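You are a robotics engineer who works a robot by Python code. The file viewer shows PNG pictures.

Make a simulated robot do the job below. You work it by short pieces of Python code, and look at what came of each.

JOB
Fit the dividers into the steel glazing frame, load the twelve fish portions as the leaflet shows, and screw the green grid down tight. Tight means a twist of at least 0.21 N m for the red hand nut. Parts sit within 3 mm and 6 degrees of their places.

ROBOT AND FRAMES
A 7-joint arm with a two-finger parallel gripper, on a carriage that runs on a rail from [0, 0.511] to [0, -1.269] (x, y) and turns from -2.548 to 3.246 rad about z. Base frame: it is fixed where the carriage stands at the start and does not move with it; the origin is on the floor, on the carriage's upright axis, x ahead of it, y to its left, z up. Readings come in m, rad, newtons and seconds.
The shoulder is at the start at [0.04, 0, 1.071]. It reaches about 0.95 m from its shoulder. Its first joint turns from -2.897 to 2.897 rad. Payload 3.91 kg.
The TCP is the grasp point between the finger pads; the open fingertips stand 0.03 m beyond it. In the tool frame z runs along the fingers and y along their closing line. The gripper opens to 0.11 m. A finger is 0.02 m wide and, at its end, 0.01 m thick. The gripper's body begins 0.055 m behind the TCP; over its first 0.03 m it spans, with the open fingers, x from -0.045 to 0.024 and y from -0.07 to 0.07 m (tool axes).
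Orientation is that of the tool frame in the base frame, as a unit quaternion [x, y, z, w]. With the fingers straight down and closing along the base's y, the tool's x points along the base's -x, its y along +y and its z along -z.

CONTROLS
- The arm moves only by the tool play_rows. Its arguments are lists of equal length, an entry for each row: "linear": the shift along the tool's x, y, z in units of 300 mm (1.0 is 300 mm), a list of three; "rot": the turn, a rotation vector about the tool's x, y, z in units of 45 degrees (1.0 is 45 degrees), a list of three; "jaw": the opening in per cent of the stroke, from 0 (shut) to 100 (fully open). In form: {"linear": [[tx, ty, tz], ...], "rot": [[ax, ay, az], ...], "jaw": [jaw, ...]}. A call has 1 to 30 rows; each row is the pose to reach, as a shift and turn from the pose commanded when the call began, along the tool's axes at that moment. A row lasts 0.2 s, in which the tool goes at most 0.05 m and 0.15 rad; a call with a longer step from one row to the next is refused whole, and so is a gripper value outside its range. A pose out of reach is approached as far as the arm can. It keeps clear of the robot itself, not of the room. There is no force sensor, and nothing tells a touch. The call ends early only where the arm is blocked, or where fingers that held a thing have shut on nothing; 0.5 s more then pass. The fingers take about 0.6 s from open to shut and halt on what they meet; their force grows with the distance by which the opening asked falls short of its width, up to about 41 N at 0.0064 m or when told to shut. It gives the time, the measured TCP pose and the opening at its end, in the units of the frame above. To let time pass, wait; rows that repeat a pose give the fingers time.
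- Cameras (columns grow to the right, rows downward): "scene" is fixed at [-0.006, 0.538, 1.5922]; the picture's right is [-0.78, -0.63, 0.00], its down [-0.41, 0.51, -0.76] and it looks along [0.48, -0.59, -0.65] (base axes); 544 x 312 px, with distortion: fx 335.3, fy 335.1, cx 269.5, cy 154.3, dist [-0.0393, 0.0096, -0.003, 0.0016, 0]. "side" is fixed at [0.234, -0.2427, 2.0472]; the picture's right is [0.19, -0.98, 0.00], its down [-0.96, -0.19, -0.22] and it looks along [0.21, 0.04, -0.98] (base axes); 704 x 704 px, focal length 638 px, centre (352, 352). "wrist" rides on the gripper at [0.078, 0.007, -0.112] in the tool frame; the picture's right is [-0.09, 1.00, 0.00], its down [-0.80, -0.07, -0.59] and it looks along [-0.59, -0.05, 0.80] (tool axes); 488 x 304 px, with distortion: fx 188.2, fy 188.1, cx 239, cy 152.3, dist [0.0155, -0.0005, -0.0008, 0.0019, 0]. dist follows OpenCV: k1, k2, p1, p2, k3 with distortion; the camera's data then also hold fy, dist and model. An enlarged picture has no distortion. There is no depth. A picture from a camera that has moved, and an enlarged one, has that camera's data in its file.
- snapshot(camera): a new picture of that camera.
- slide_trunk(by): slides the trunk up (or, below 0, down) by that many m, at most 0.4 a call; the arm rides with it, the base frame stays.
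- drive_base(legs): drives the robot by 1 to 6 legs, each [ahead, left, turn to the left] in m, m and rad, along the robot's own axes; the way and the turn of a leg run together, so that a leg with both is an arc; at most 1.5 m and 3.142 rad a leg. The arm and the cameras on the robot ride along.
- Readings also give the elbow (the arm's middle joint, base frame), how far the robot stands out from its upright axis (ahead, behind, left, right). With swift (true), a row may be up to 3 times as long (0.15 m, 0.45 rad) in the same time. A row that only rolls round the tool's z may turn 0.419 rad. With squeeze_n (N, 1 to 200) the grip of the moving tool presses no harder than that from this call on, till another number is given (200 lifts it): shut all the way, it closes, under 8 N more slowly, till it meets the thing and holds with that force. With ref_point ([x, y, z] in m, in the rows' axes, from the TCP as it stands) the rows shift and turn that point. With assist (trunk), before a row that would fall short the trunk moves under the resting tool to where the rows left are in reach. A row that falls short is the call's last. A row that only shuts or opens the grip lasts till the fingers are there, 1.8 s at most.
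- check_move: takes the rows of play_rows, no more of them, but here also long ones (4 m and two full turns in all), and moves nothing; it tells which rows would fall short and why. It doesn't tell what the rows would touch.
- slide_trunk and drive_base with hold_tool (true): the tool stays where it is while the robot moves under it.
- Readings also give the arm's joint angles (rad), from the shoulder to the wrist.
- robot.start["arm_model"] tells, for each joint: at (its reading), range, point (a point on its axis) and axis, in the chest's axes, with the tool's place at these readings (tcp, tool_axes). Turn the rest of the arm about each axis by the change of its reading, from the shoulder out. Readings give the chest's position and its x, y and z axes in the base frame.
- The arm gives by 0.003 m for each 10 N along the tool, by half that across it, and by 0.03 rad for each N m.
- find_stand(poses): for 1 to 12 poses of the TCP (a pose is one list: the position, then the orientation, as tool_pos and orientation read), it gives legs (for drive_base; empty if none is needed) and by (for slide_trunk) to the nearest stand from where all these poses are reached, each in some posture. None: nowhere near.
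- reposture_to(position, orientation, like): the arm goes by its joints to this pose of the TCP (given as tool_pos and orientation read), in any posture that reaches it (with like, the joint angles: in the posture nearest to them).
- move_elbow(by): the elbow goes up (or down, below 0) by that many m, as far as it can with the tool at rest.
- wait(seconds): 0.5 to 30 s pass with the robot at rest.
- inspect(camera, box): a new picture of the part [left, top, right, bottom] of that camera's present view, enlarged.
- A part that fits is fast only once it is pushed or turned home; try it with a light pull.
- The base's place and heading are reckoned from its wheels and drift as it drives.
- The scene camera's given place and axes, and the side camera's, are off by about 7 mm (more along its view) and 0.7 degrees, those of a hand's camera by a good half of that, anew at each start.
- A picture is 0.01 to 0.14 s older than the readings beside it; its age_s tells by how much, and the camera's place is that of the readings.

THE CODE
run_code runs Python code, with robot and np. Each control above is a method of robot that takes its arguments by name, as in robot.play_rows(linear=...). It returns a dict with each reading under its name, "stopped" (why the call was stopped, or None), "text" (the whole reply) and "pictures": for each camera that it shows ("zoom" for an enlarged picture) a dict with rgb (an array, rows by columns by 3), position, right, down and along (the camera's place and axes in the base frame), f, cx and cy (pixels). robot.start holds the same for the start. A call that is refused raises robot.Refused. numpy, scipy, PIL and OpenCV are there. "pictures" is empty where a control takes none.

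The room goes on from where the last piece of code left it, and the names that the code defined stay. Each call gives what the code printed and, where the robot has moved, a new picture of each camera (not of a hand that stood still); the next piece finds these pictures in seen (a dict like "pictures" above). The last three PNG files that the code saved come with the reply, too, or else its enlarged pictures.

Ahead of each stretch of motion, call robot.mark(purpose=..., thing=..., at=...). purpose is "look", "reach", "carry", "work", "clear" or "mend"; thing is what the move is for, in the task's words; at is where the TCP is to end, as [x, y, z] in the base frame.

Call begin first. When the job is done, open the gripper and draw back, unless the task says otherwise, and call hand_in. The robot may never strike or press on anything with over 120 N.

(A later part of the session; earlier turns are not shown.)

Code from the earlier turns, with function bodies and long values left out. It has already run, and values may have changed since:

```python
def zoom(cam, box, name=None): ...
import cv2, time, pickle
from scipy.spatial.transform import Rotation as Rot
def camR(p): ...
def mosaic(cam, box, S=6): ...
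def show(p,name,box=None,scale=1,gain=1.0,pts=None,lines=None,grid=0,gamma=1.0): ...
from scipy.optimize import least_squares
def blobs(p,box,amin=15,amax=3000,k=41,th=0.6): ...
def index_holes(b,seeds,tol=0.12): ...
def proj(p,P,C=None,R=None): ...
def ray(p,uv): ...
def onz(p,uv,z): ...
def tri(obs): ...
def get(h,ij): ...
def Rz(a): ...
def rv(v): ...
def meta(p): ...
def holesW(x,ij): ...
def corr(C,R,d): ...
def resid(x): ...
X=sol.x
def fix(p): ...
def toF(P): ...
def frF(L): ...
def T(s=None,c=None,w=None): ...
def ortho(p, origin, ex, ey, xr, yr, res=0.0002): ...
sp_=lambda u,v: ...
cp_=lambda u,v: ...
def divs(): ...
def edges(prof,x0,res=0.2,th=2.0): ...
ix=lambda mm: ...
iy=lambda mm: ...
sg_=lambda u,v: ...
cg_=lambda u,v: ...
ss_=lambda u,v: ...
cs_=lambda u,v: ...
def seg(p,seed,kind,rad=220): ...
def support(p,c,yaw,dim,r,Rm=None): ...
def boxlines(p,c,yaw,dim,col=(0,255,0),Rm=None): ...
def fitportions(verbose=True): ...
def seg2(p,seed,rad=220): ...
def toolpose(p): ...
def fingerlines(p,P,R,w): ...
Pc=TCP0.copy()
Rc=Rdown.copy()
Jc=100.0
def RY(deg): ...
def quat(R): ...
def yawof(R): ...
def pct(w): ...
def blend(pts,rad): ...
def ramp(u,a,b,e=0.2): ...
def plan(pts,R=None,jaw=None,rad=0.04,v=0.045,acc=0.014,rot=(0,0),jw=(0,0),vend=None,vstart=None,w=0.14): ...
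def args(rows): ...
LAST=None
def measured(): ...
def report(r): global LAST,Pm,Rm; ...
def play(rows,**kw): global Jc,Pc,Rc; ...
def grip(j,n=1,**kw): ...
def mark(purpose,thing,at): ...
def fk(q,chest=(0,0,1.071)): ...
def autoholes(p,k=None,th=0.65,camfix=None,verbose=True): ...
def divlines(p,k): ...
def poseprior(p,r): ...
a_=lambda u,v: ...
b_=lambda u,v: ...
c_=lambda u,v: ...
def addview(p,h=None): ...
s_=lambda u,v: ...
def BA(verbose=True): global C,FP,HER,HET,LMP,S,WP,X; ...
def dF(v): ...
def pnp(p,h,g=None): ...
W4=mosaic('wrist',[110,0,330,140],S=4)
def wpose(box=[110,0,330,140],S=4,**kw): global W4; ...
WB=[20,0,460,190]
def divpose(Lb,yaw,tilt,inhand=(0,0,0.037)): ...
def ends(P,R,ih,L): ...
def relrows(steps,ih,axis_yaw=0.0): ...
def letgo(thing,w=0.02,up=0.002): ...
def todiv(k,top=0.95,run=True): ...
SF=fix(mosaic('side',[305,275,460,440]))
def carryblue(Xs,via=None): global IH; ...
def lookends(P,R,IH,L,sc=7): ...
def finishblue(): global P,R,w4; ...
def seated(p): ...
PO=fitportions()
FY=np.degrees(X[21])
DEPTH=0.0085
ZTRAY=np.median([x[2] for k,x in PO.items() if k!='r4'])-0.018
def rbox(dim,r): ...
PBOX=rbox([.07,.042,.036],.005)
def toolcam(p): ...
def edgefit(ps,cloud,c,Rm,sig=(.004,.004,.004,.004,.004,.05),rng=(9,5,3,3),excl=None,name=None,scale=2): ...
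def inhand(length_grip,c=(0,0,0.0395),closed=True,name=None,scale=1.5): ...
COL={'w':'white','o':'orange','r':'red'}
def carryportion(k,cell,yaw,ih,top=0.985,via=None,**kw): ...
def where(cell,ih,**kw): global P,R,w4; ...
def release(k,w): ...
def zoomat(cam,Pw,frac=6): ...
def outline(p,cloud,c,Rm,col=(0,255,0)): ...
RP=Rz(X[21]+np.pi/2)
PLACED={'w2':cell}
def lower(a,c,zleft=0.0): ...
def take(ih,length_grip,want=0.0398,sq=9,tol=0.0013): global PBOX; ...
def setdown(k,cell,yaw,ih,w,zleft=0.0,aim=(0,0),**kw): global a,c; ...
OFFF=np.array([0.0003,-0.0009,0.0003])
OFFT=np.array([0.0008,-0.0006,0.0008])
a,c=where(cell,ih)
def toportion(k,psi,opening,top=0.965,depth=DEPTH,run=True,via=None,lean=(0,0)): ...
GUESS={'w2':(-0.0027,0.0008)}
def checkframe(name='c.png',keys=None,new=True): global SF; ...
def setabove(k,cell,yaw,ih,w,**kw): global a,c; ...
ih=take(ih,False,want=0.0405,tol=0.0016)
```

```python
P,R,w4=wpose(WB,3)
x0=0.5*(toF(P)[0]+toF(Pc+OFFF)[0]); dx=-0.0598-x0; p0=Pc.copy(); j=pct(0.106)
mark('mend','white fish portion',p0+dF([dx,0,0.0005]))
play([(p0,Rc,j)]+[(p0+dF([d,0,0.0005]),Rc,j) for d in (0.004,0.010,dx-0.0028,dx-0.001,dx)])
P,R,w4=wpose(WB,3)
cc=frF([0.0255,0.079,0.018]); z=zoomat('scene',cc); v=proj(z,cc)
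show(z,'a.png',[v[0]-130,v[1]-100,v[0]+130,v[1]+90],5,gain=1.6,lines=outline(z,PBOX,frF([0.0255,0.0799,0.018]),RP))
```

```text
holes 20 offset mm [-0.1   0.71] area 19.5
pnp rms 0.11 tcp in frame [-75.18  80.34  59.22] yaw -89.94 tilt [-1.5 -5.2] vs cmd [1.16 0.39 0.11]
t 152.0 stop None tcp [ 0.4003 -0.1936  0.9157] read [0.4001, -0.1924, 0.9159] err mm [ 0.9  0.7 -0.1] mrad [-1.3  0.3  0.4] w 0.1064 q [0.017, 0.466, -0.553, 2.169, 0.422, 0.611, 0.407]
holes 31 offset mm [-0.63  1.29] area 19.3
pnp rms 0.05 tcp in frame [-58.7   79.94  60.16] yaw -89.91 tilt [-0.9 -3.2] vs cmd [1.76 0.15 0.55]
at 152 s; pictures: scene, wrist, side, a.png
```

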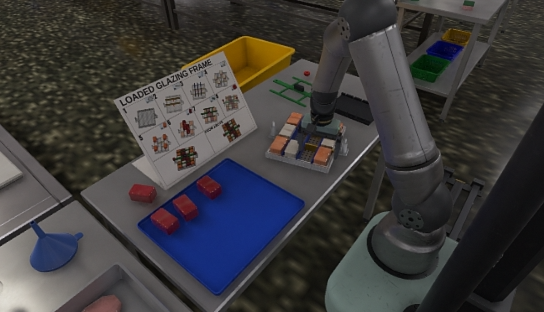

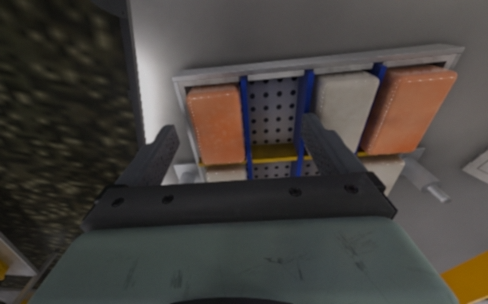

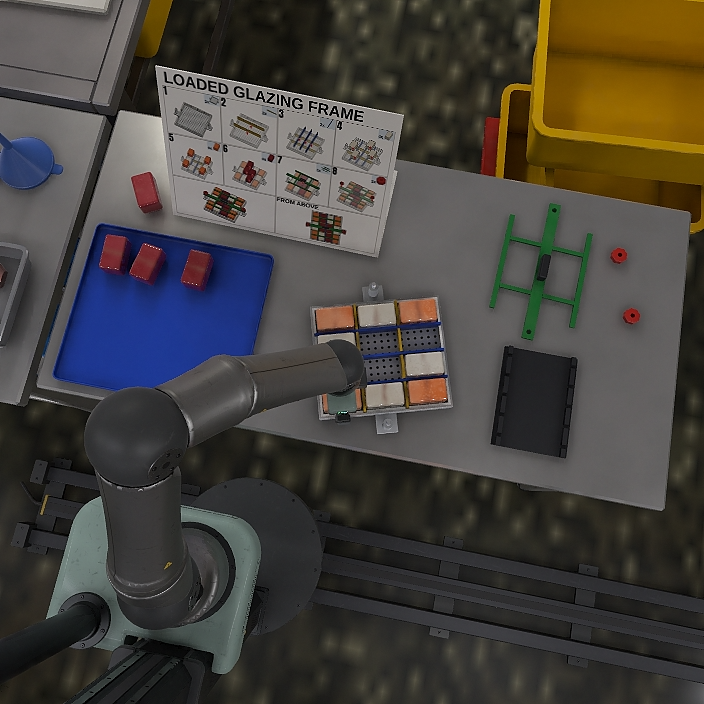

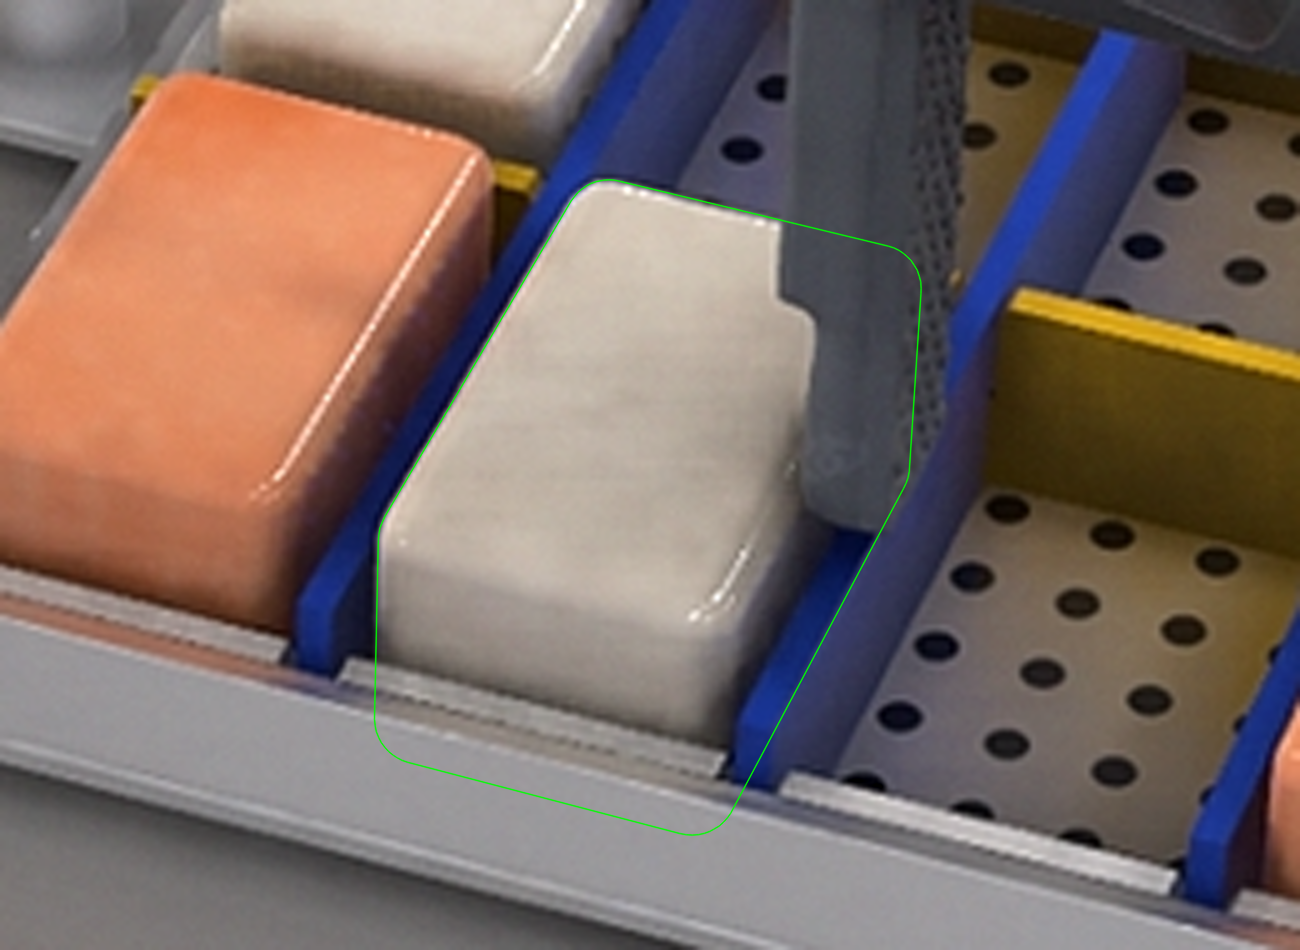

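```python
GUESS={'w2':(0,0.0008)}
rows=toportion('r4',-62,0.084,depth=0.0078,run=False,via=[0.60,0.235,0.965],lean=(-0.006,0))
print(len(rows),robot.check_move(**args(rows))['text'])
# clearance to the leaflet along the way
LF=np.array([[0.689+0.149*t-0.009*s,0.206-0.419*s,0.853+0.261*t] for t in np.linspace(0,1,60) for s in np.linspace(0,1,80)])
def clearance(rows,held=False):
    m=9
    for p,R_,j in rows:
        L=(LF-p)@R_
        B=[([-.045,-.07,-.13],[.024,.07,-.055]),([-.012,-.062,-.055],[.012,.062,.03]),([0,-.012,-.145],[.105,.027,-.095]),([-.055,-.055,-.26],[.055,.055,-.1])]
        if held: B.append(([-.035,-.035,.02],[.035,.035,.06]))
        for lo,hi in B: m=min(m,np.linalg.norm(np.maximum(0,np.maximum(np.array(lo)-L,L-np.array(hi))),axis=1).min())
    return m
print(clearance(rows))
assert clearance(rows)>0.01
r=toportion('r4',-62,0.084,depth=0.0078,via=[0.60,0.235,0.965],lean=(-0.006,0))
ih,ihR=inhand(True,(0,0,0.0402),closed=False,name='a.png')
checkframe('c.png')
```

```text
20 every row is in reach
0.02252313602824066
t 156.5 stop None tcp [0.7188 0.2643 0.9058] read [0.7192, 0.2654, 0.9059] err mm [ 1.  -1.1 -1.7] mrad [-2.7  3.7 -0.8] w 0.0832 q [-0.476, 1.251, -0.379, 0.585, 0.367, 1.347, 1.342]
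in hand [-0.15 -0.11 39.84] rot mrad [-2.   2.5  0.4] med px 0.27 109
w2 (0.0255, 0.079) off mm [0.31 0.65] deg 0.0 px 0.24 48
w1 (0.0765, 0) off mm [-0.76 -0.9 ] deg 0.1 px 0.22 35
w3 (-0.0255, -0.079) off mm [-0.91  0.36] deg 0.0 px 0.23 36
w4 (-0.0765, 0) off mm [-0.1   0.64] deg -0.0 px 0.02 36
o1 (0.0765, -0.079) off mm [-0.02 -0.15] deg -0.1 px 0.26 35
o2 (0.0765, 0.079) off mm [ 0.7  -0.67] deg -0.1 px 0.24 47
o3 (-0.0765, -0.079) off mm [ 0.32 -0.32] deg -0.2 px 0.04 35
o4 (-0.0765, 0.079) off mm [0.58 0.51] deg 0.0 px 0.18 49
at 156 s; pictures: scene, wrist, side, a.png, c.png
```

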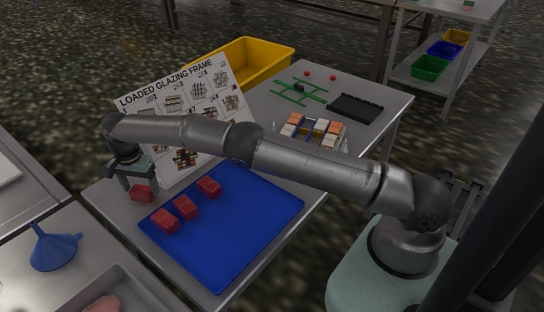

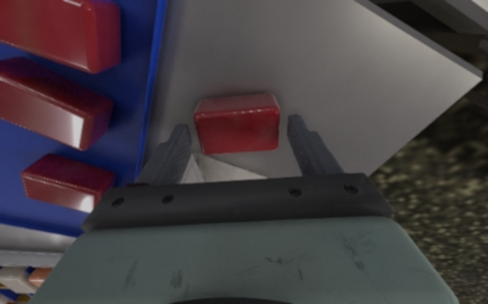

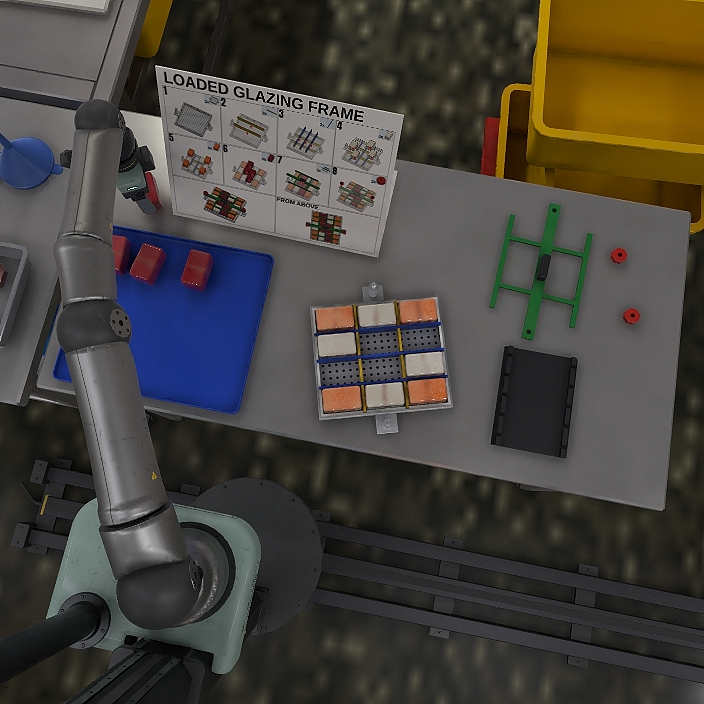

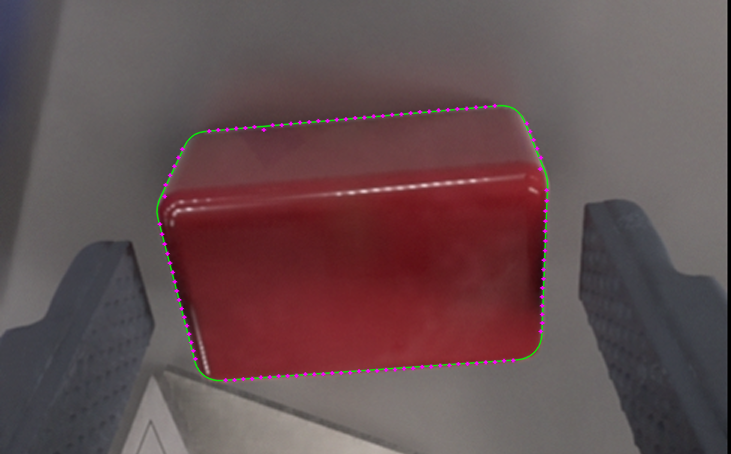

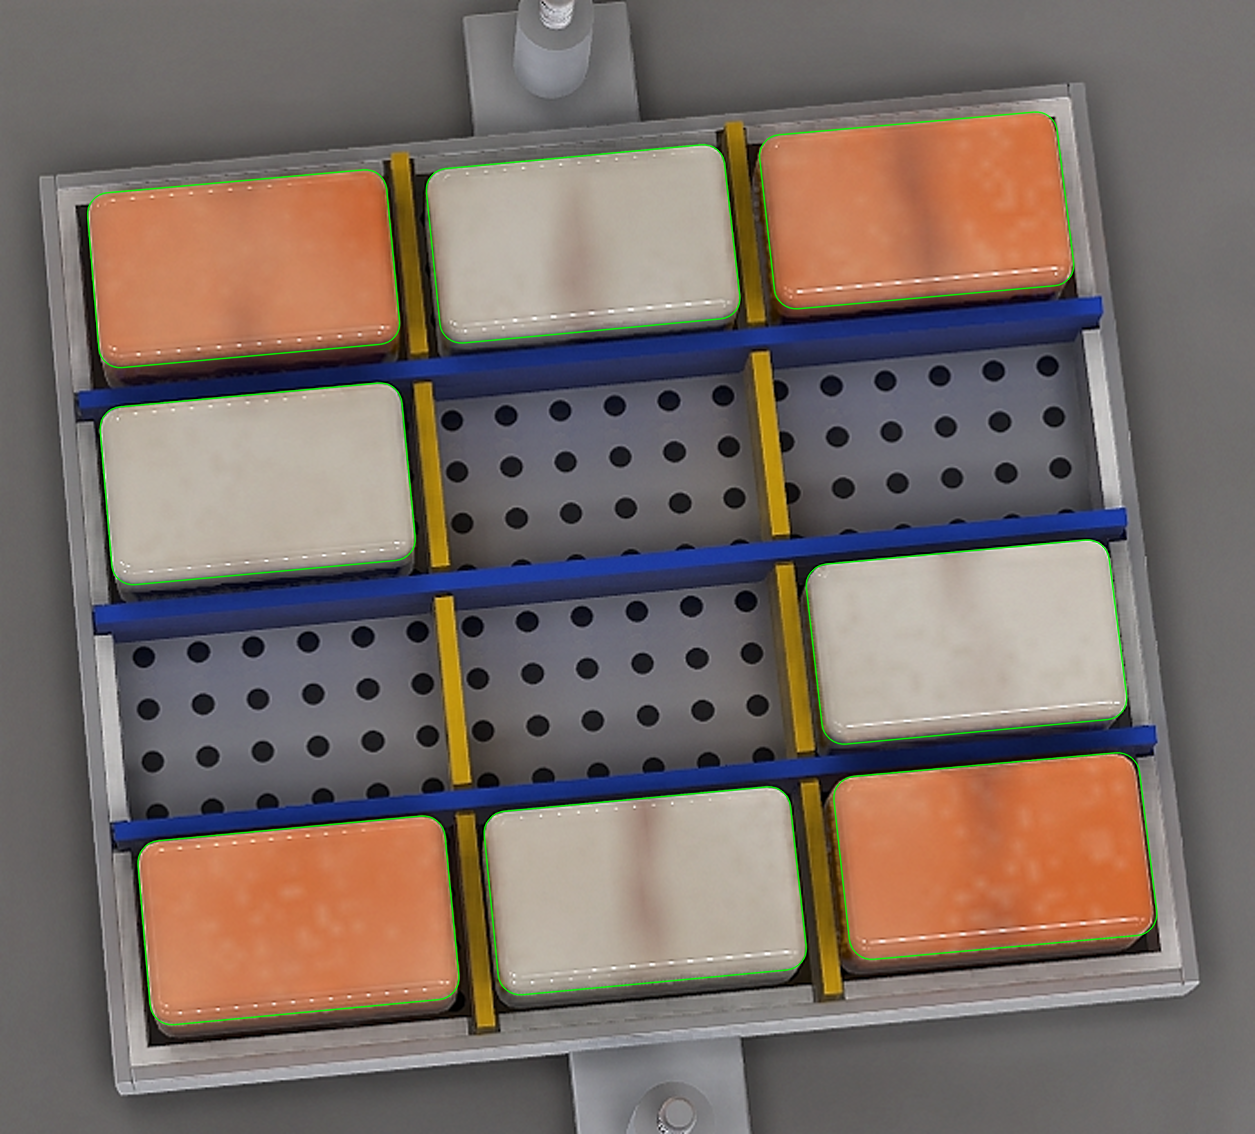

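```python
_play=play
def play(rows,**kw):
    if len(rows)>8:
        m=clearance(rows,held=(Jc==0)); t=robot.check_move(**args(rows))['text']
        print('rows',len(rows),'leaflet clearance %.3f'%m,t); assert m>0.01 and t.startswith('every row')
    return _play(rows,**kw)
ih=take(ih,True,want=0.0402,tol=0.0016)
setdown('r4',(0.0255,-0.079),0,ih,0.08,via=[0.59,0.235,0.98],top=0.98)
```

```text
t 157.8 stop None tcp [0.7187 0.2644 0.9058] read [0.7191, 0.2654, 0.9059] err mm [ 0.8 -1.  -1.7] mrad [-2.5  3.4 -0.6] w 0.0686 q [-0.476, 1.25, -0.379, 0.586, 0.367, 1.347, 1.342]
in hand [-0.02 -0.02 39.54] rot mrad [-0.8  0.4  1.5] med px 0.24 74
rows 21 leaflet clearance 0.012 every row is in reach
t 162.4 stop None tcp [ 0.5254 -0.324   0.9435] read [0.5266, -0.3239, 0.9437] err mm [-1.4 -2.3 -0.1] mrad [-0.4 -3.6  0.6] w 0.0685 q [0.445, 0.712, -0.209, 1.522, 0.175, 0.923, -1.0]
holes 50 offset mm [-0.65  0.12] area 20.3
pnp rms 0.09 tcp in frame [ 24.12 -80.06  87.62] yaw 0.08 tilt [ 4. -1.] vs cmd [-0.7  -2.3   0.18]
off place mm: seen [-1.2  -1.1  29.88] commanded [-0. -0. 30.] fingertips z 57.6
t 163.9 stop None tcp [ 0.5255 -0.3212  0.913 ] read [0.5265, -0.3204, 0.9122] err mm [-1.5  0.  -0.8] mrad [-0.7 -4.7  0.8] w 0.0685 q [0.449, 0.754, -0.199, 1.541, 0.182, 0.862, -1.002]
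holes 42 offset mm [-0.99  0.39] area 20.7
pnp rms 0.08 tcp in frame [ 25.37 -77.8   57.01] yaw 0.08 tilt [ 4.2 -1.2] vs cmd [-0.4  -0.2  -0.57]
off place mm: seen [ 0.05  1.15 -0.73] commanded [0.36 0.33 0.14] fingertips z 27.0
t 164.4 stop None tcp [ 0.5256 -0.3212  0.9131] read [0.5266, -0.3204, 0.9123] err mm [-1.5  0.  -0.7] mrad [-0.8 -5.   0.9] w 0.0807 q [0.449, 0.754, -0.199, 1.541, 0.182, 0.862, -1.002]
at 164 s; pictures: scene, wrist, side, a.png
```

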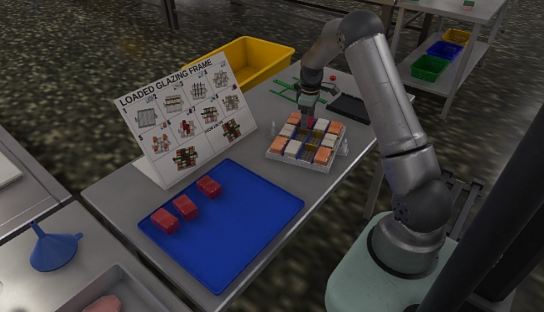

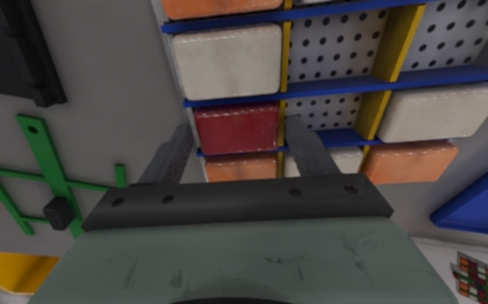

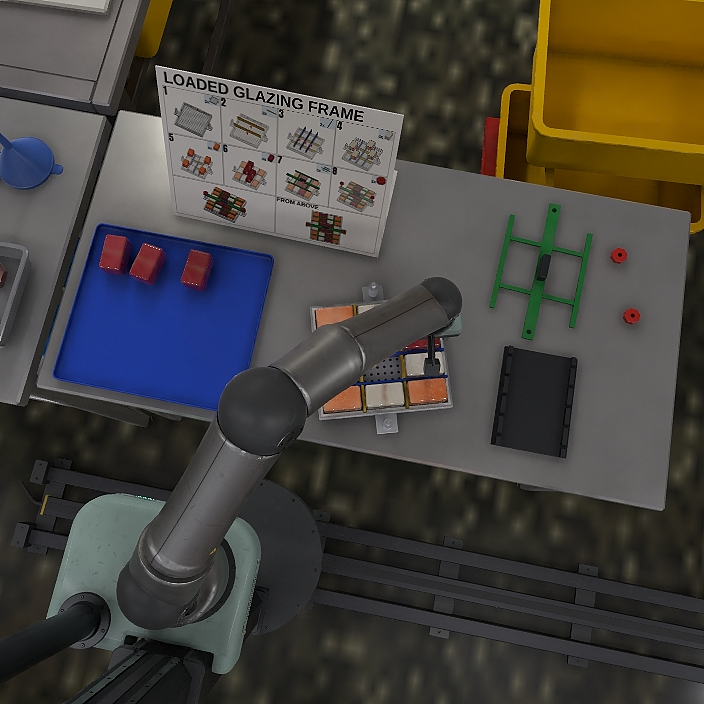

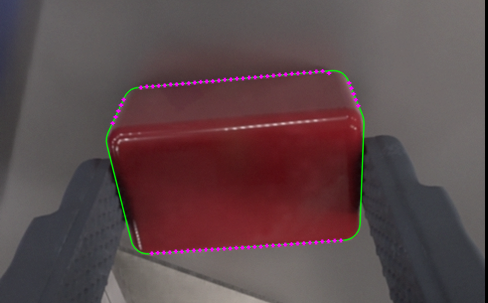

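```python
r=toportion('r2',80,0.084,depth=0.0075)
ih,ihR=inhand(True,(0,0,0.0405),closed=False)
checkframe(None,['r4'])
ih=take(ih,True,want=0.0405,tol=0.0016)
setdown('r2',(-0.0255,0.079),0,ih,0.078)
```

```text
rows 19 leaflet clearance 0.064 every row is in reach
t 168.6 stop None tcp [0.5721 0.2219 0.9138] read [0.5723, 0.2211, 0.9128] err mm [ 1.2 -0.7  2. ] mrad [-1.4 -3.2 -2.5] w 0.0834 q [-0.319, 0.737, 0.11, 1.566, -0.101, 0.843, -0.935]
in hand [-1.22  0.53 40.97] rot mrad [0.3 2.9 2.5] med px 0.27 106
r4 (0.0255, -0.079) off mm [-0.07 -0.16] deg 0.1 px 0.20 35
t 169.9 stop None tcp [0.5719 0.2218 0.914 ] read [0.5722, 0.221, 0.913] err mm [ 1.1 -0.8  2.2] mrad [-1.3 -3.6 -2.7] w 0.0685 q [-0.319, 0.735, 0.11, 1.567, -0.101, 0.843, -0.935]
in hand [-1.16 -0.29 40.74] rot mrad [-0.5  2.6  0.8] med px 0.26 76
rows 16 leaflet clearance 0.068 every row is in reach
t 173.6 stop None tcp [ 0.4323 -0.1847  0.9436] read [0.4313, -0.1858, 0.944] err mm [ 0.5  0.3 -1.2] mrad [2.9 0.5 1.8] w 0.0685 q [0.237, 0.403, -0.241, 2.077, 0.154, 0.681, -0.869]
holes 16 offset mm [0.24 1.03] area 19.1
pnp rms 0.04 tcp in frame [-26.73  79.32  88.22] yaw 0.09 tilt [1.6 3.9] vs cmd [ 0.14 -0.61 -0.42]
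off place mm: seen [-0.    0.48 29.29] commanded [-0.  0. 30.] fingertips z 58.2
t 174.8 stop None tcp [ 0.4307 -0.1849  0.9146] read [0.431, -0.1857, 0.9122] err mm [-1.1  0.3 -0.5] mrad [2.9 1.4 2.2] w 0.0685 q [0.257, 0.463, -0.22, 2.094, 0.176, 0.604, -0.89]
holes 15 offset mm [0.18 1.01] area 19.6
pnp rms 0.04 tcp in frame [-27.9   79.23  58.42] yaw 0.09 tilt [1.5 4.1] vs cmd [-0.99 -0.9  -0.54]
off place mm: seen [-1.18  0.4  -0.52] commanded [ 0.   -0.15  0.31] fingertips z 28.4
t 175.4 stop None tcp [ 0.4307 -0.1849  0.9145] read [0.431, -0.1857, 0.9122] err mm [-1.2  0.2 -0.6] mrad [2.5 1.7 2. ] w 0.0781 q [0.257, 0.461, -0.22, 2.094, 0.176, 0.604, -0.89]
at 175 s; pictures: scene, wrist, side, a.png
```

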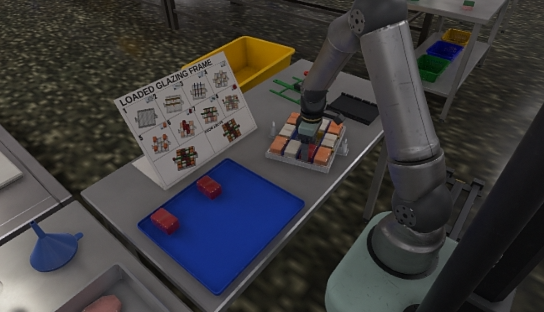

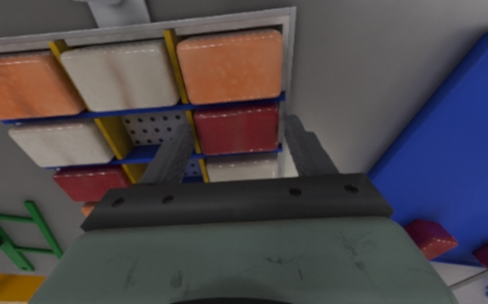

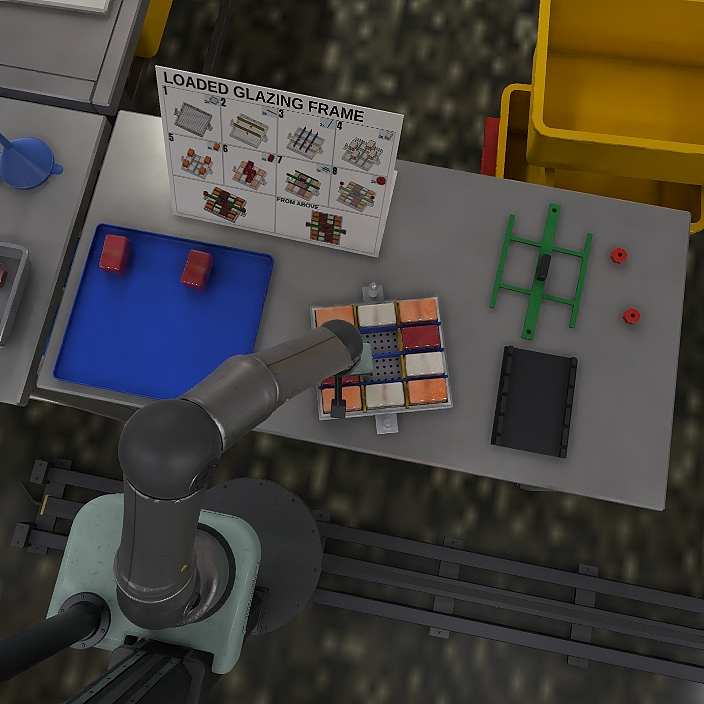

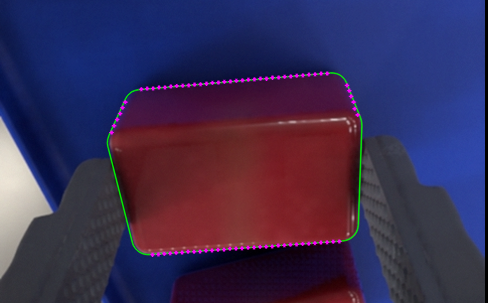

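```python
POSE={'w2':(0.31,0.65,0),'w1':(-0.76,-0.9,.1),'w3':(-0.91,0.36,0),'w4':(-0.1,0.64,0),'o1':(-0.02,-0.1,-.1),'o2':(0.7,-0.67,-.1),'o3':(0.32,-0.32,-.2),'o4':(0.58,0.51,0),'r4':(-0.07,-0.16,.1)}
def blocked(Cw,Q,c,Rm,half):
    o=(Cw-c)@Rm; d=(Q-c)@Rm-o
    with np.errstate(divide='ignore',invalid='ignore'):
        t1=(-np.array(half)-o)/d; t2=(np.array(half)-o)/d
    tn=np.minimum(t1,t2).max(1); tf=np.maximum(t1,t2).min(1)
    return (tn<tf)&(tn<1)&(tf>0)
def sceneedges(Cw,skip=()):
    Cf=toF(Cw); Q=[];Tn=[];own=[]
    for k,(dx,dy,da) in POSE.items():
        if k in skip: continue
        c=np.array([PLACED[k][0]+dx/1000,PLACED[k][1]+dy/1000,0.031]); Rk=Rz(np.radians(da))
        for ax,(ha,hb) in enumerate(((0.016,0.030),(0.030,0.016))):
            t=Rk[:,ax]; o=Rk[:,1-ax]
            for s in(-1,1):
                for u in np.arange(-ha+0.001,ha,0.002):
                    A=c+s*hb*o+u*t; n=np.cross(t,A-Cf); n/=np.linalg.norm(n); n*=np.sign(n@(s*o))
                    if n[2]>0.02: Q.append(A+0.005*n); Tn.append(t); own.append(k)
    for hx,hy in ((0.1043,0.1207),):
        for s in(-1,1):
            for u in np.arange(-0.098,0.099,0.003): Q.append([u,s*hy,0.017]); Tn.append([1,0,0]); own.append('f')
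            for u in np.arange(-0.114,0.115,0.003): Q.append([s*hx,u,0.017]); Tn.append([0,1,0]); own.append('f')
    Q=np.array(Q); Tn=np.array(Tn,float); own=np.array(own); ok=np.ones(len(Q),bool)
    for k in PLACED:
        ok&=~(blocked(Cf,Q,np.array([*PLACED[k],0.018]),np.eye(3),[.0215,.0355,.018])&(own!=k))
    return frF(Q[ok]),Tn[ok]@Rz(X[21]).T
def locate(occ=(),P0=None,R0=None,name=None,skip=(),rng=(7,4,2.5,2.5),pic=None,worldocc=(),extra=None):
    global W4
    W4=pic or mosaic('wrist',WB,S=3); p=toolcam(W4)
    if P0 is None:
        Pp,R0=poseprior(W4,LAST); P0=0.6*Pp+0.4*(Pc+OFFF)
    im=cv2.GaussianBlur(np.sqrt(p['rgb'].astype(np.float32)+5),(0,0),0.8); d=np.zeros(6); w=LAST['gripper_width']
    tl=lambda d,Q:(Q-P0-d[:3])@(rv(d[3:])@R0)
    B=[([-0.0105,0,-0.09],[.037,.075,.038])]+[([0,s*(w/2+0.008),-0.012],[.013,.011,.045]) for s in(-1,1)]+list(occ)
    for k in rng:
        Cw=P0+d[:3]+rv(d[3:])@R0@HET; Q,Tn=sceneedges(Cw,skip)
        ok=np.ones(len(Q),bool)
        for c_,Rm_,h in worldocc: ok&=~blocked(Cw,Q,c_,Rm_,h)
        Q,Tn=Q[ok],Tn[ok]
        if extra is not None: e=extra(Cw); Q=np.r_[Q,e[0]]; Tn=np.r_[Tn,e[1]]
        L=tl(d,Q); ok=((L-HET)@HER)[:,2]>0.02
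        for c_,h in B: ok&=~blocked(HET,L,np.array(c_),np.eye(3),h)
        uv=proj(p,L); t=proj(p,tl(d,Q+Tn*1e-4))-uv; t/=np.linalg.norm(t,axis=1)[:,None]; n=np.c_[t[:,1],-t[:,0]]
        ok&=(uv[:,0]>20)&(uv[:,0]<im.shape[1]-25)&(uv[:,1]>15)&(uv[:,1]<im.shape[0]-15)
        Q,uv,t,n=Q[ok],uv[ok],t[ok],n[ok]; s=np.arange(-k-1,k+1.01,0.25)
        pr=0
        for o in range(-2,3):
            q=(uv[:,None]+s[None,:,None]*n[:,None]+o*t[:,None]-0.5).astype(np.float32); pr=pr+cv2.remap(im,q[...,0],q[...,1],cv2.INTER_LINEAR)/5
        g=np.linalg.norm(pr[:,8:]-pr[:,:-8],axis=2); j=g.argmax(1); ok=(g.max(1)>0.5)&(j>0)&(j<g.shape[1]-1)
        m=(uv+s[j+4][:,None]*n)[ok]; Q,n=Q[ok],n[ok]
        s_=least_squares(lambda d:np.r_[((proj(p,tl(d,Q))-m)*n).sum(1)/2,d/np.array([.003]*3+[.004]*3)],d,x_scale=.001,loss='cauchy',f_scale=0.15*k+0.0); d=s_.x
    P=P0+d[:3]; R=rv(d[3:])@R0; e=np.abs(s_.fun[:-6])*2
    print('edges %d med %.2f in %.2f'%(len(m),np.median(e),(e<1).mean()),'tcp in frame',(toF(P)*1000).round(2),'yaw %.2f'%(yawof(R)-FY),'tilt',(Rz(X[21]).T@R[:,2]*1000)[:2].round(1),'vs cmd',((P-Pc)*1000).round(2))
    if name: show(p,name,pts=m[e<1],gain=1.3)
    q=dict(W4); Rw=R@HER; q.update(position=P+R@HET,right=Rw[:,0],down=Rw[:,1],along=Rw[:,2])
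    return P,R,q
P,R,w4=wpose(WB,3)
P,R,w4=locate(name='a.png',pic=W4)
```

```text
holes 14 offset mm [0.13 0.89] area 19.5
pnp rms 0.04 tcp in frame [-27.95  79.17  58.34] yaw 0.08 tilt [1.5 4.1] vs cmd [-1.02 -0.96 -0.61]
edges 231 med 0.24 in 0.94 tcp in frame [-28.12  79.32  58.63] yaw 0.10 tilt [-2.7  3.3] vs cmd [-1.23 -0.87 -0.33]
at 175 s; pictures: a.png
```

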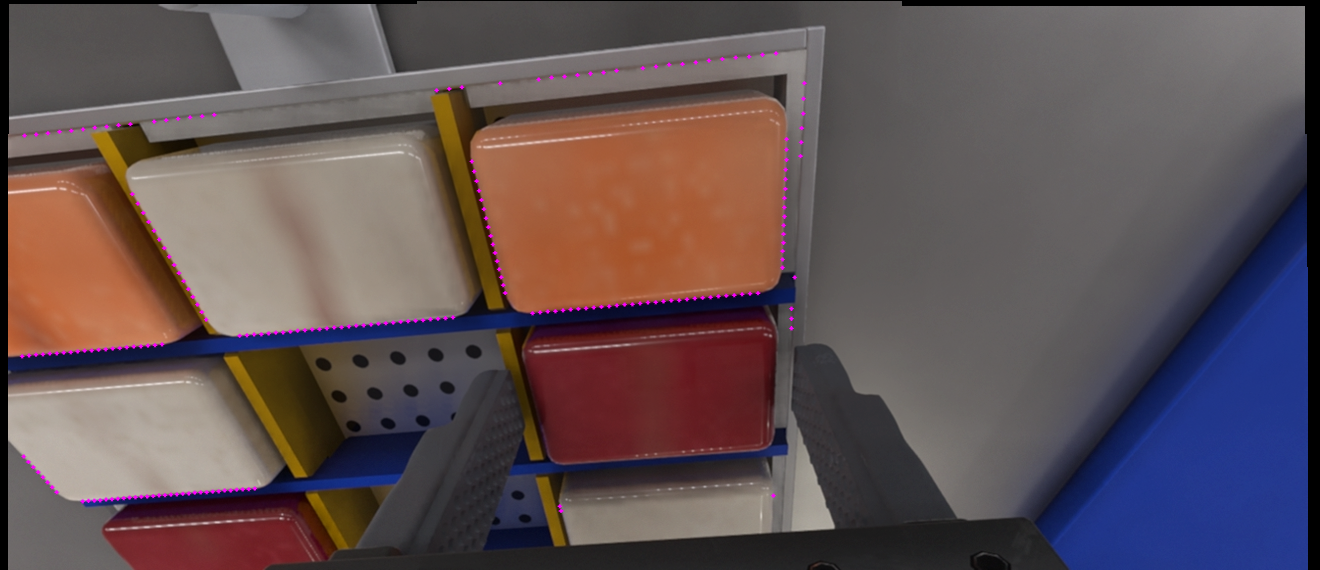

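```python
def where(cell,ih,**kw):
    global P,R,w4
    P,R,w4=locate(occ=[(ih,[.023,.037,.02])],name='b.png'); a=toF(P+R@ih)-[cell[0],cell[1],0.018]; c=toF(Pc+OFFF+Rc@ih)-[cell[0],cell[1],0.018]
    print('off place mm: seen',(a*1000).round(2),'commanded',(c*1000).round(2),'fingertips z %.1f'%(toF(P)[2]*1000-30)); return a,c
OFFF=np.array([-0.0003,-0.0009,-0.0001])
r=toportion('r3',93,0.084,depth=0.006)
ih,ihR=inhand(True,(0,0,0.042),closed=False)
o=checkframe(None,['r2']); POSE['r2']=(*o['r2'][:2],0)
ih=take(ih,True,want=0.042,tol=0.0013)
setabove('r3',(0.0255,0.0),0,ih,0.074)
```

```text
rows 18 leaflet clearance 0.095 every row is in reach
t 179.5 stop None tcp [0.5754 0.291  0.9124] read [0.5744, 0.2901, 0.9118] err mm [-1.6  1.3 -0.9] mrad [ 0.7 -3.4 -2. ] w 0.0842 q [-0.396, 0.813, 0.161, 1.421, -0.148, 0.918, -1.028]
in hand [ 0.6  -2.5  40.88] rot mrad [-1.6  7.3  0.8] med px 0.47 107
r2 (-0.0255, 0.079) off mm [-1.35  0.44] deg -0.0 px 0.20 48
t 180.8 stop None tcp [0.5755 0.291  0.9125] read [0.5744, 0.2901, 0.9118] err mm [-1.6  1.4 -0.8] mrad [ 0.9 -4.4 -2.1] w 0.0687 q [-0.396, 0.812, 0.161, 1.422, -0.148, 0.916, -1.026]
in hand [ 0.75 -0.36 40.55] rot mrad [-0.5  4.5  0.6] med px 0.25 76
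rows 19 leaflet clearance 0.091 every row is in reach
t 185.1 stop None tcp [ 0.5066 -0.2466  0.9454] read [0.5067, -0.2448, 0.9438] err mm [ 1.  -1.   0.4] mrad [-4.  -3.   3.5] w 0.0687 q [0.328, 0.585, -0.208, 1.751, 0.155, 0.819, -0.899]
edges 181 med 0.27 in 0.90 tcp in frame [27.16  0.34 89.27] yaw 0.11 tilt [ 1.1 -2.9] vs cmd [ 0.47 -0.31  0.42]
off place mm: seen [ 0.95  0.23 30.52] commanded [-0. -0. 30.] fingertips z 59.3
t 186.1 stop None tcp [ 0.5059 -0.2467  0.9216] read [0.5062, -0.2468, 0.9218] err mm [ 0.5 -0.8 -1.3] mrad [-3.1 -3.4  1.9] w 0.0686 q [0.339, 0.621, -0.197, 1.763, 0.164, 0.77, -0.908]
edges 168 med 0.26 in 0.92 tcp in frame [26.22 -0.39 66.17] yaw 0.08 tilt [-0.4 -3.2] vs cmd [ 0.06 -1.12 -0.57]
off place mm: seen [-0.05 -0.52  7.43] commanded [-0.31 -0.07  7.9 ] fingertips z 36.2
t 186.6 stop None tcp [ 0.5074 -0.2456  0.9224] read [0.5059, -0.247, 0.9212] err mm [ 2.1 -0.1 -0.9] mrad [-2.6 -2.   2.2] w 0.0686 q [0.335, 0.621, -0.197, 1.761, 0.164, 0.771, -0.906]
edges 171 med 0.22 in 0.95 tcp in frame [27.16 -0.05 66.72] yaw 0.10 tilt [-2.6 -2.5] vs cmd [ 0.94 -0.91 -0.49]
off place mm: seen [ 0.8  -0.16  7.98] commanded [-0.28  0.31  8.37] fingertips z 36.7
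t 187.2 stop None tcp [ 0.5074 -0.2456  0.9225] read [0.5059, -0.2471, 0.9213] err mm [ 2.2 -0.1 -0.8] mrad [-2.8 -2.2  2.3] w 0.0734 q [0.335, 0.621, -0.197, 1.761, 0.164, 0.771, -0.906]
at 187 s; pictures: scene, wrist, side, a.png, b.png
```

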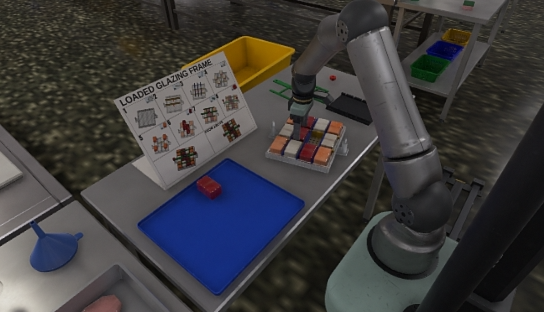

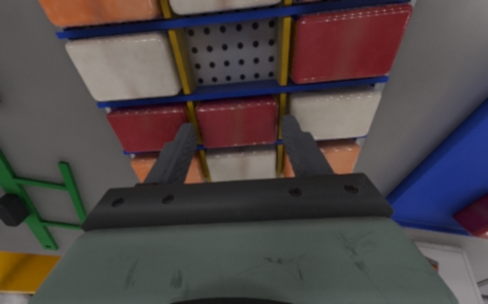

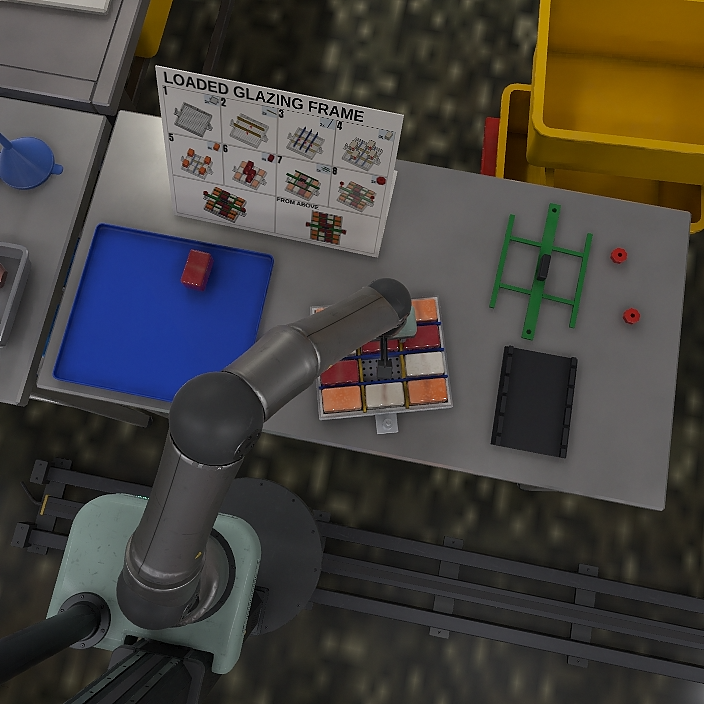

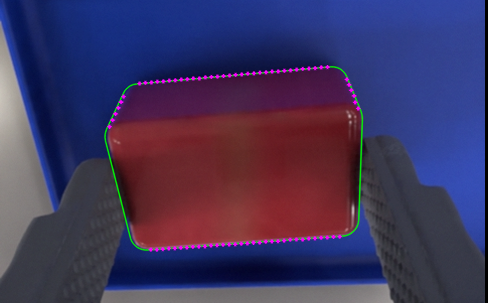

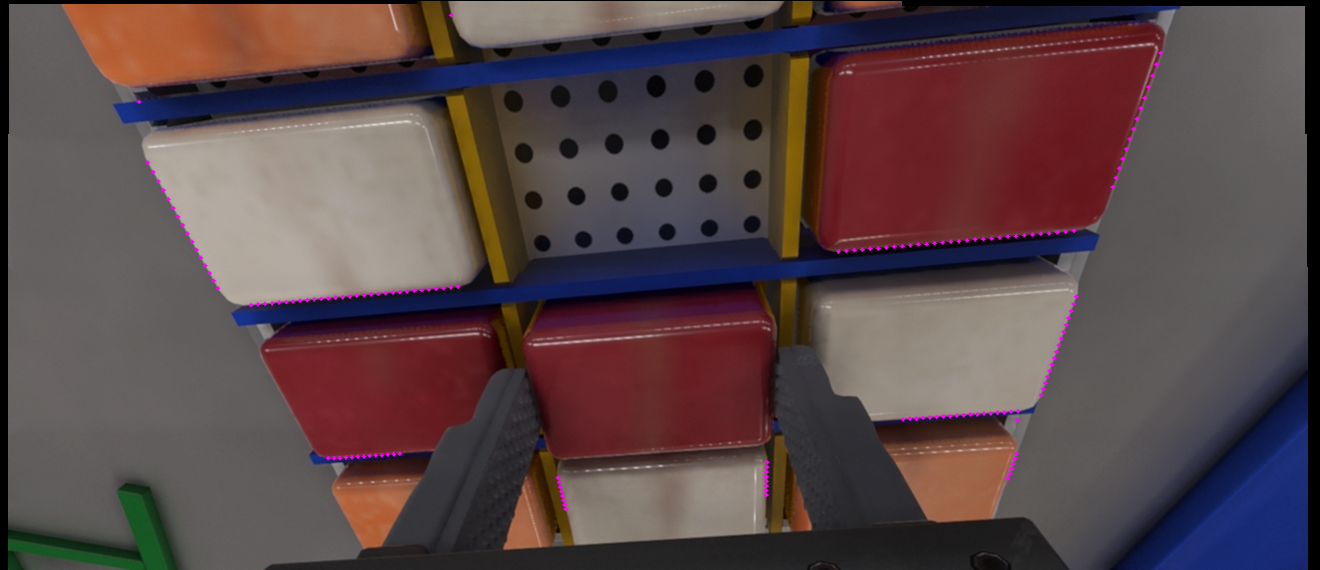

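```python
OFFT=np.array([0.0,-0.0004,0.0003])
r=toportion('r1',87,0.084,depth=0.006)
ih,ihR=inhand(True,(0,0,0.042),closed=False)
GUESS={k:(v[0]/1000,v[1]/1000) for k,v in POSE.items()}
o=checkframe('c.png'); POSE={k:(*v[:2],0) for k,v in o.items()}
ih=take(ih,True,want=0.042,tol=0.0013)
setabove('r1',(-0.0255,0.0),0,ih,0.074)
```

```text
rows 17 leaflet clearance 0.056 every row is in reach
t 191.0 stop None tcp [0.5779 0.126  0.913 ] read [0.5786, 0.1251, 0.9142] err mm [-0.1  0.6 -0.8] mrad [ 2.   0.  -5.7] w 0.0824 q [-0.14, 0.684, 0.124, 1.662, -0.106, 0.801, -1.206]
in hand [-0.32  0.11 43.2 ] rot mrad [ 3.6  0.9 -7.5] med px 0.50 106
w2 (0.0255, 0.079) off mm [0.31 0.67] deg 0.0 px 0.24 48
w1 (0.0765, 0) off mm [-0.76 -0.91] deg 0.2 px 0.05 35
w3 (-0.0255, -0.079) off mm [-0.93  0.37] deg -0.0 px 0.23 36
w4 (-0.0765, 0) off mm [-0.09  0.64] deg 0.0 px 0.06 36
o1 (0.0765, -0.079) off mm [-0.02 -0.17] deg -0.1 px 0.25 35
o2 (0.0765, 0.079) off mm [ 0.69 -0.65] deg -0.1 px 0.18 47
o3 (-0.0765, -0.079) off mm [ 0.32 -0.34] deg -0.2 px 0.08 35
o4 (-0.0765, 0.079) off mm [0.52 0.51] deg 0.1 px 0.22 49
r4 (0.0255, -0.079) off mm [-0.07 -0.19] deg 0.1 px 0.23 35
r2 (-0.0255, 0.079) off mm [-1.35  0.43] deg -0.0 px 0.24 48
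r3 (0.0255, 0.0) off mm [ 0.95 -2.12] deg 0.0 px 0.21 35
t 192.5 stop None tcp [0.5789 0.1248 0.914 ] read [0.5785, 0.125, 0.9145] err mm [ 0.9 -0.7  0.1] mrad [ 2.9 -2.2  0.4] w 0.0683 q [-0.138, 0.682, 0.126, 1.663, -0.108, 0.799, -1.21]
in hand [-0.48 -0.33 43.35] rot mrad [ 1.1  1.6 -7.1] med px 0.53 74
rows 17 leaflet clearance 0.059 every row is in reach
t 196.3 stop None tcp [ 0.4545 -0.2613  0.9476] read [0.4547, -0.2609, 0.9482] err mm [-1.  -0.8 -0.2] mrad [-2.5  6.7  3.1] w 0.0682 q [0.379, 0.508, -0.227, 1.881, 0.15, 0.773, -0.977]
edges 262 med 0.24 in 0.89 tcp in frame [-26.92   0.01  91.44] yaw 0.22 tilt [ 2.6 -0.4] vs cmd [-1.2  -1.15 -0.21]
off place mm: seen [-0.82 -0.   29.89] commanded [ 0.  0. 30.] fingertips z 61.4
t 197.5 stop None tcp [ 0.4546 -0.2607  0.923 ] read [0.4546, -0.2613, 0.9214] err mm [-1.3 -0.2 -0. ] mrad [3.8 0.3 2. ] w 0.0682 q [0.396, 0.552, -0.208, 1.897, 0.171, 0.712, -0.995]
edges 263 med 0.26 in 0.81 tcp in frame [-26.29   0.69  66.34] yaw 0.19 tilt [0.6 3.7] vs cmd [-1.05 -0.4  -0.59]
off place mm: seen [-0.28  0.86  4.79] commanded [0.27 0.   5.28] fingertips z 36.3
t 198.1 stop None tcp [ 0.4541 -0.2611  0.9216] read [0.4539, -0.262, 0.9223] err mm [-1.7 -0.6 -1.4] mrad [ 2.7 -1.3  2.2] w 0.0739 q [0.398, 0.55, -0.208, 1.897, 0.171, 0.712, -0.997]
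at 198 s; pictures: scene, wrist, side, c.png, a.png, b.png
```

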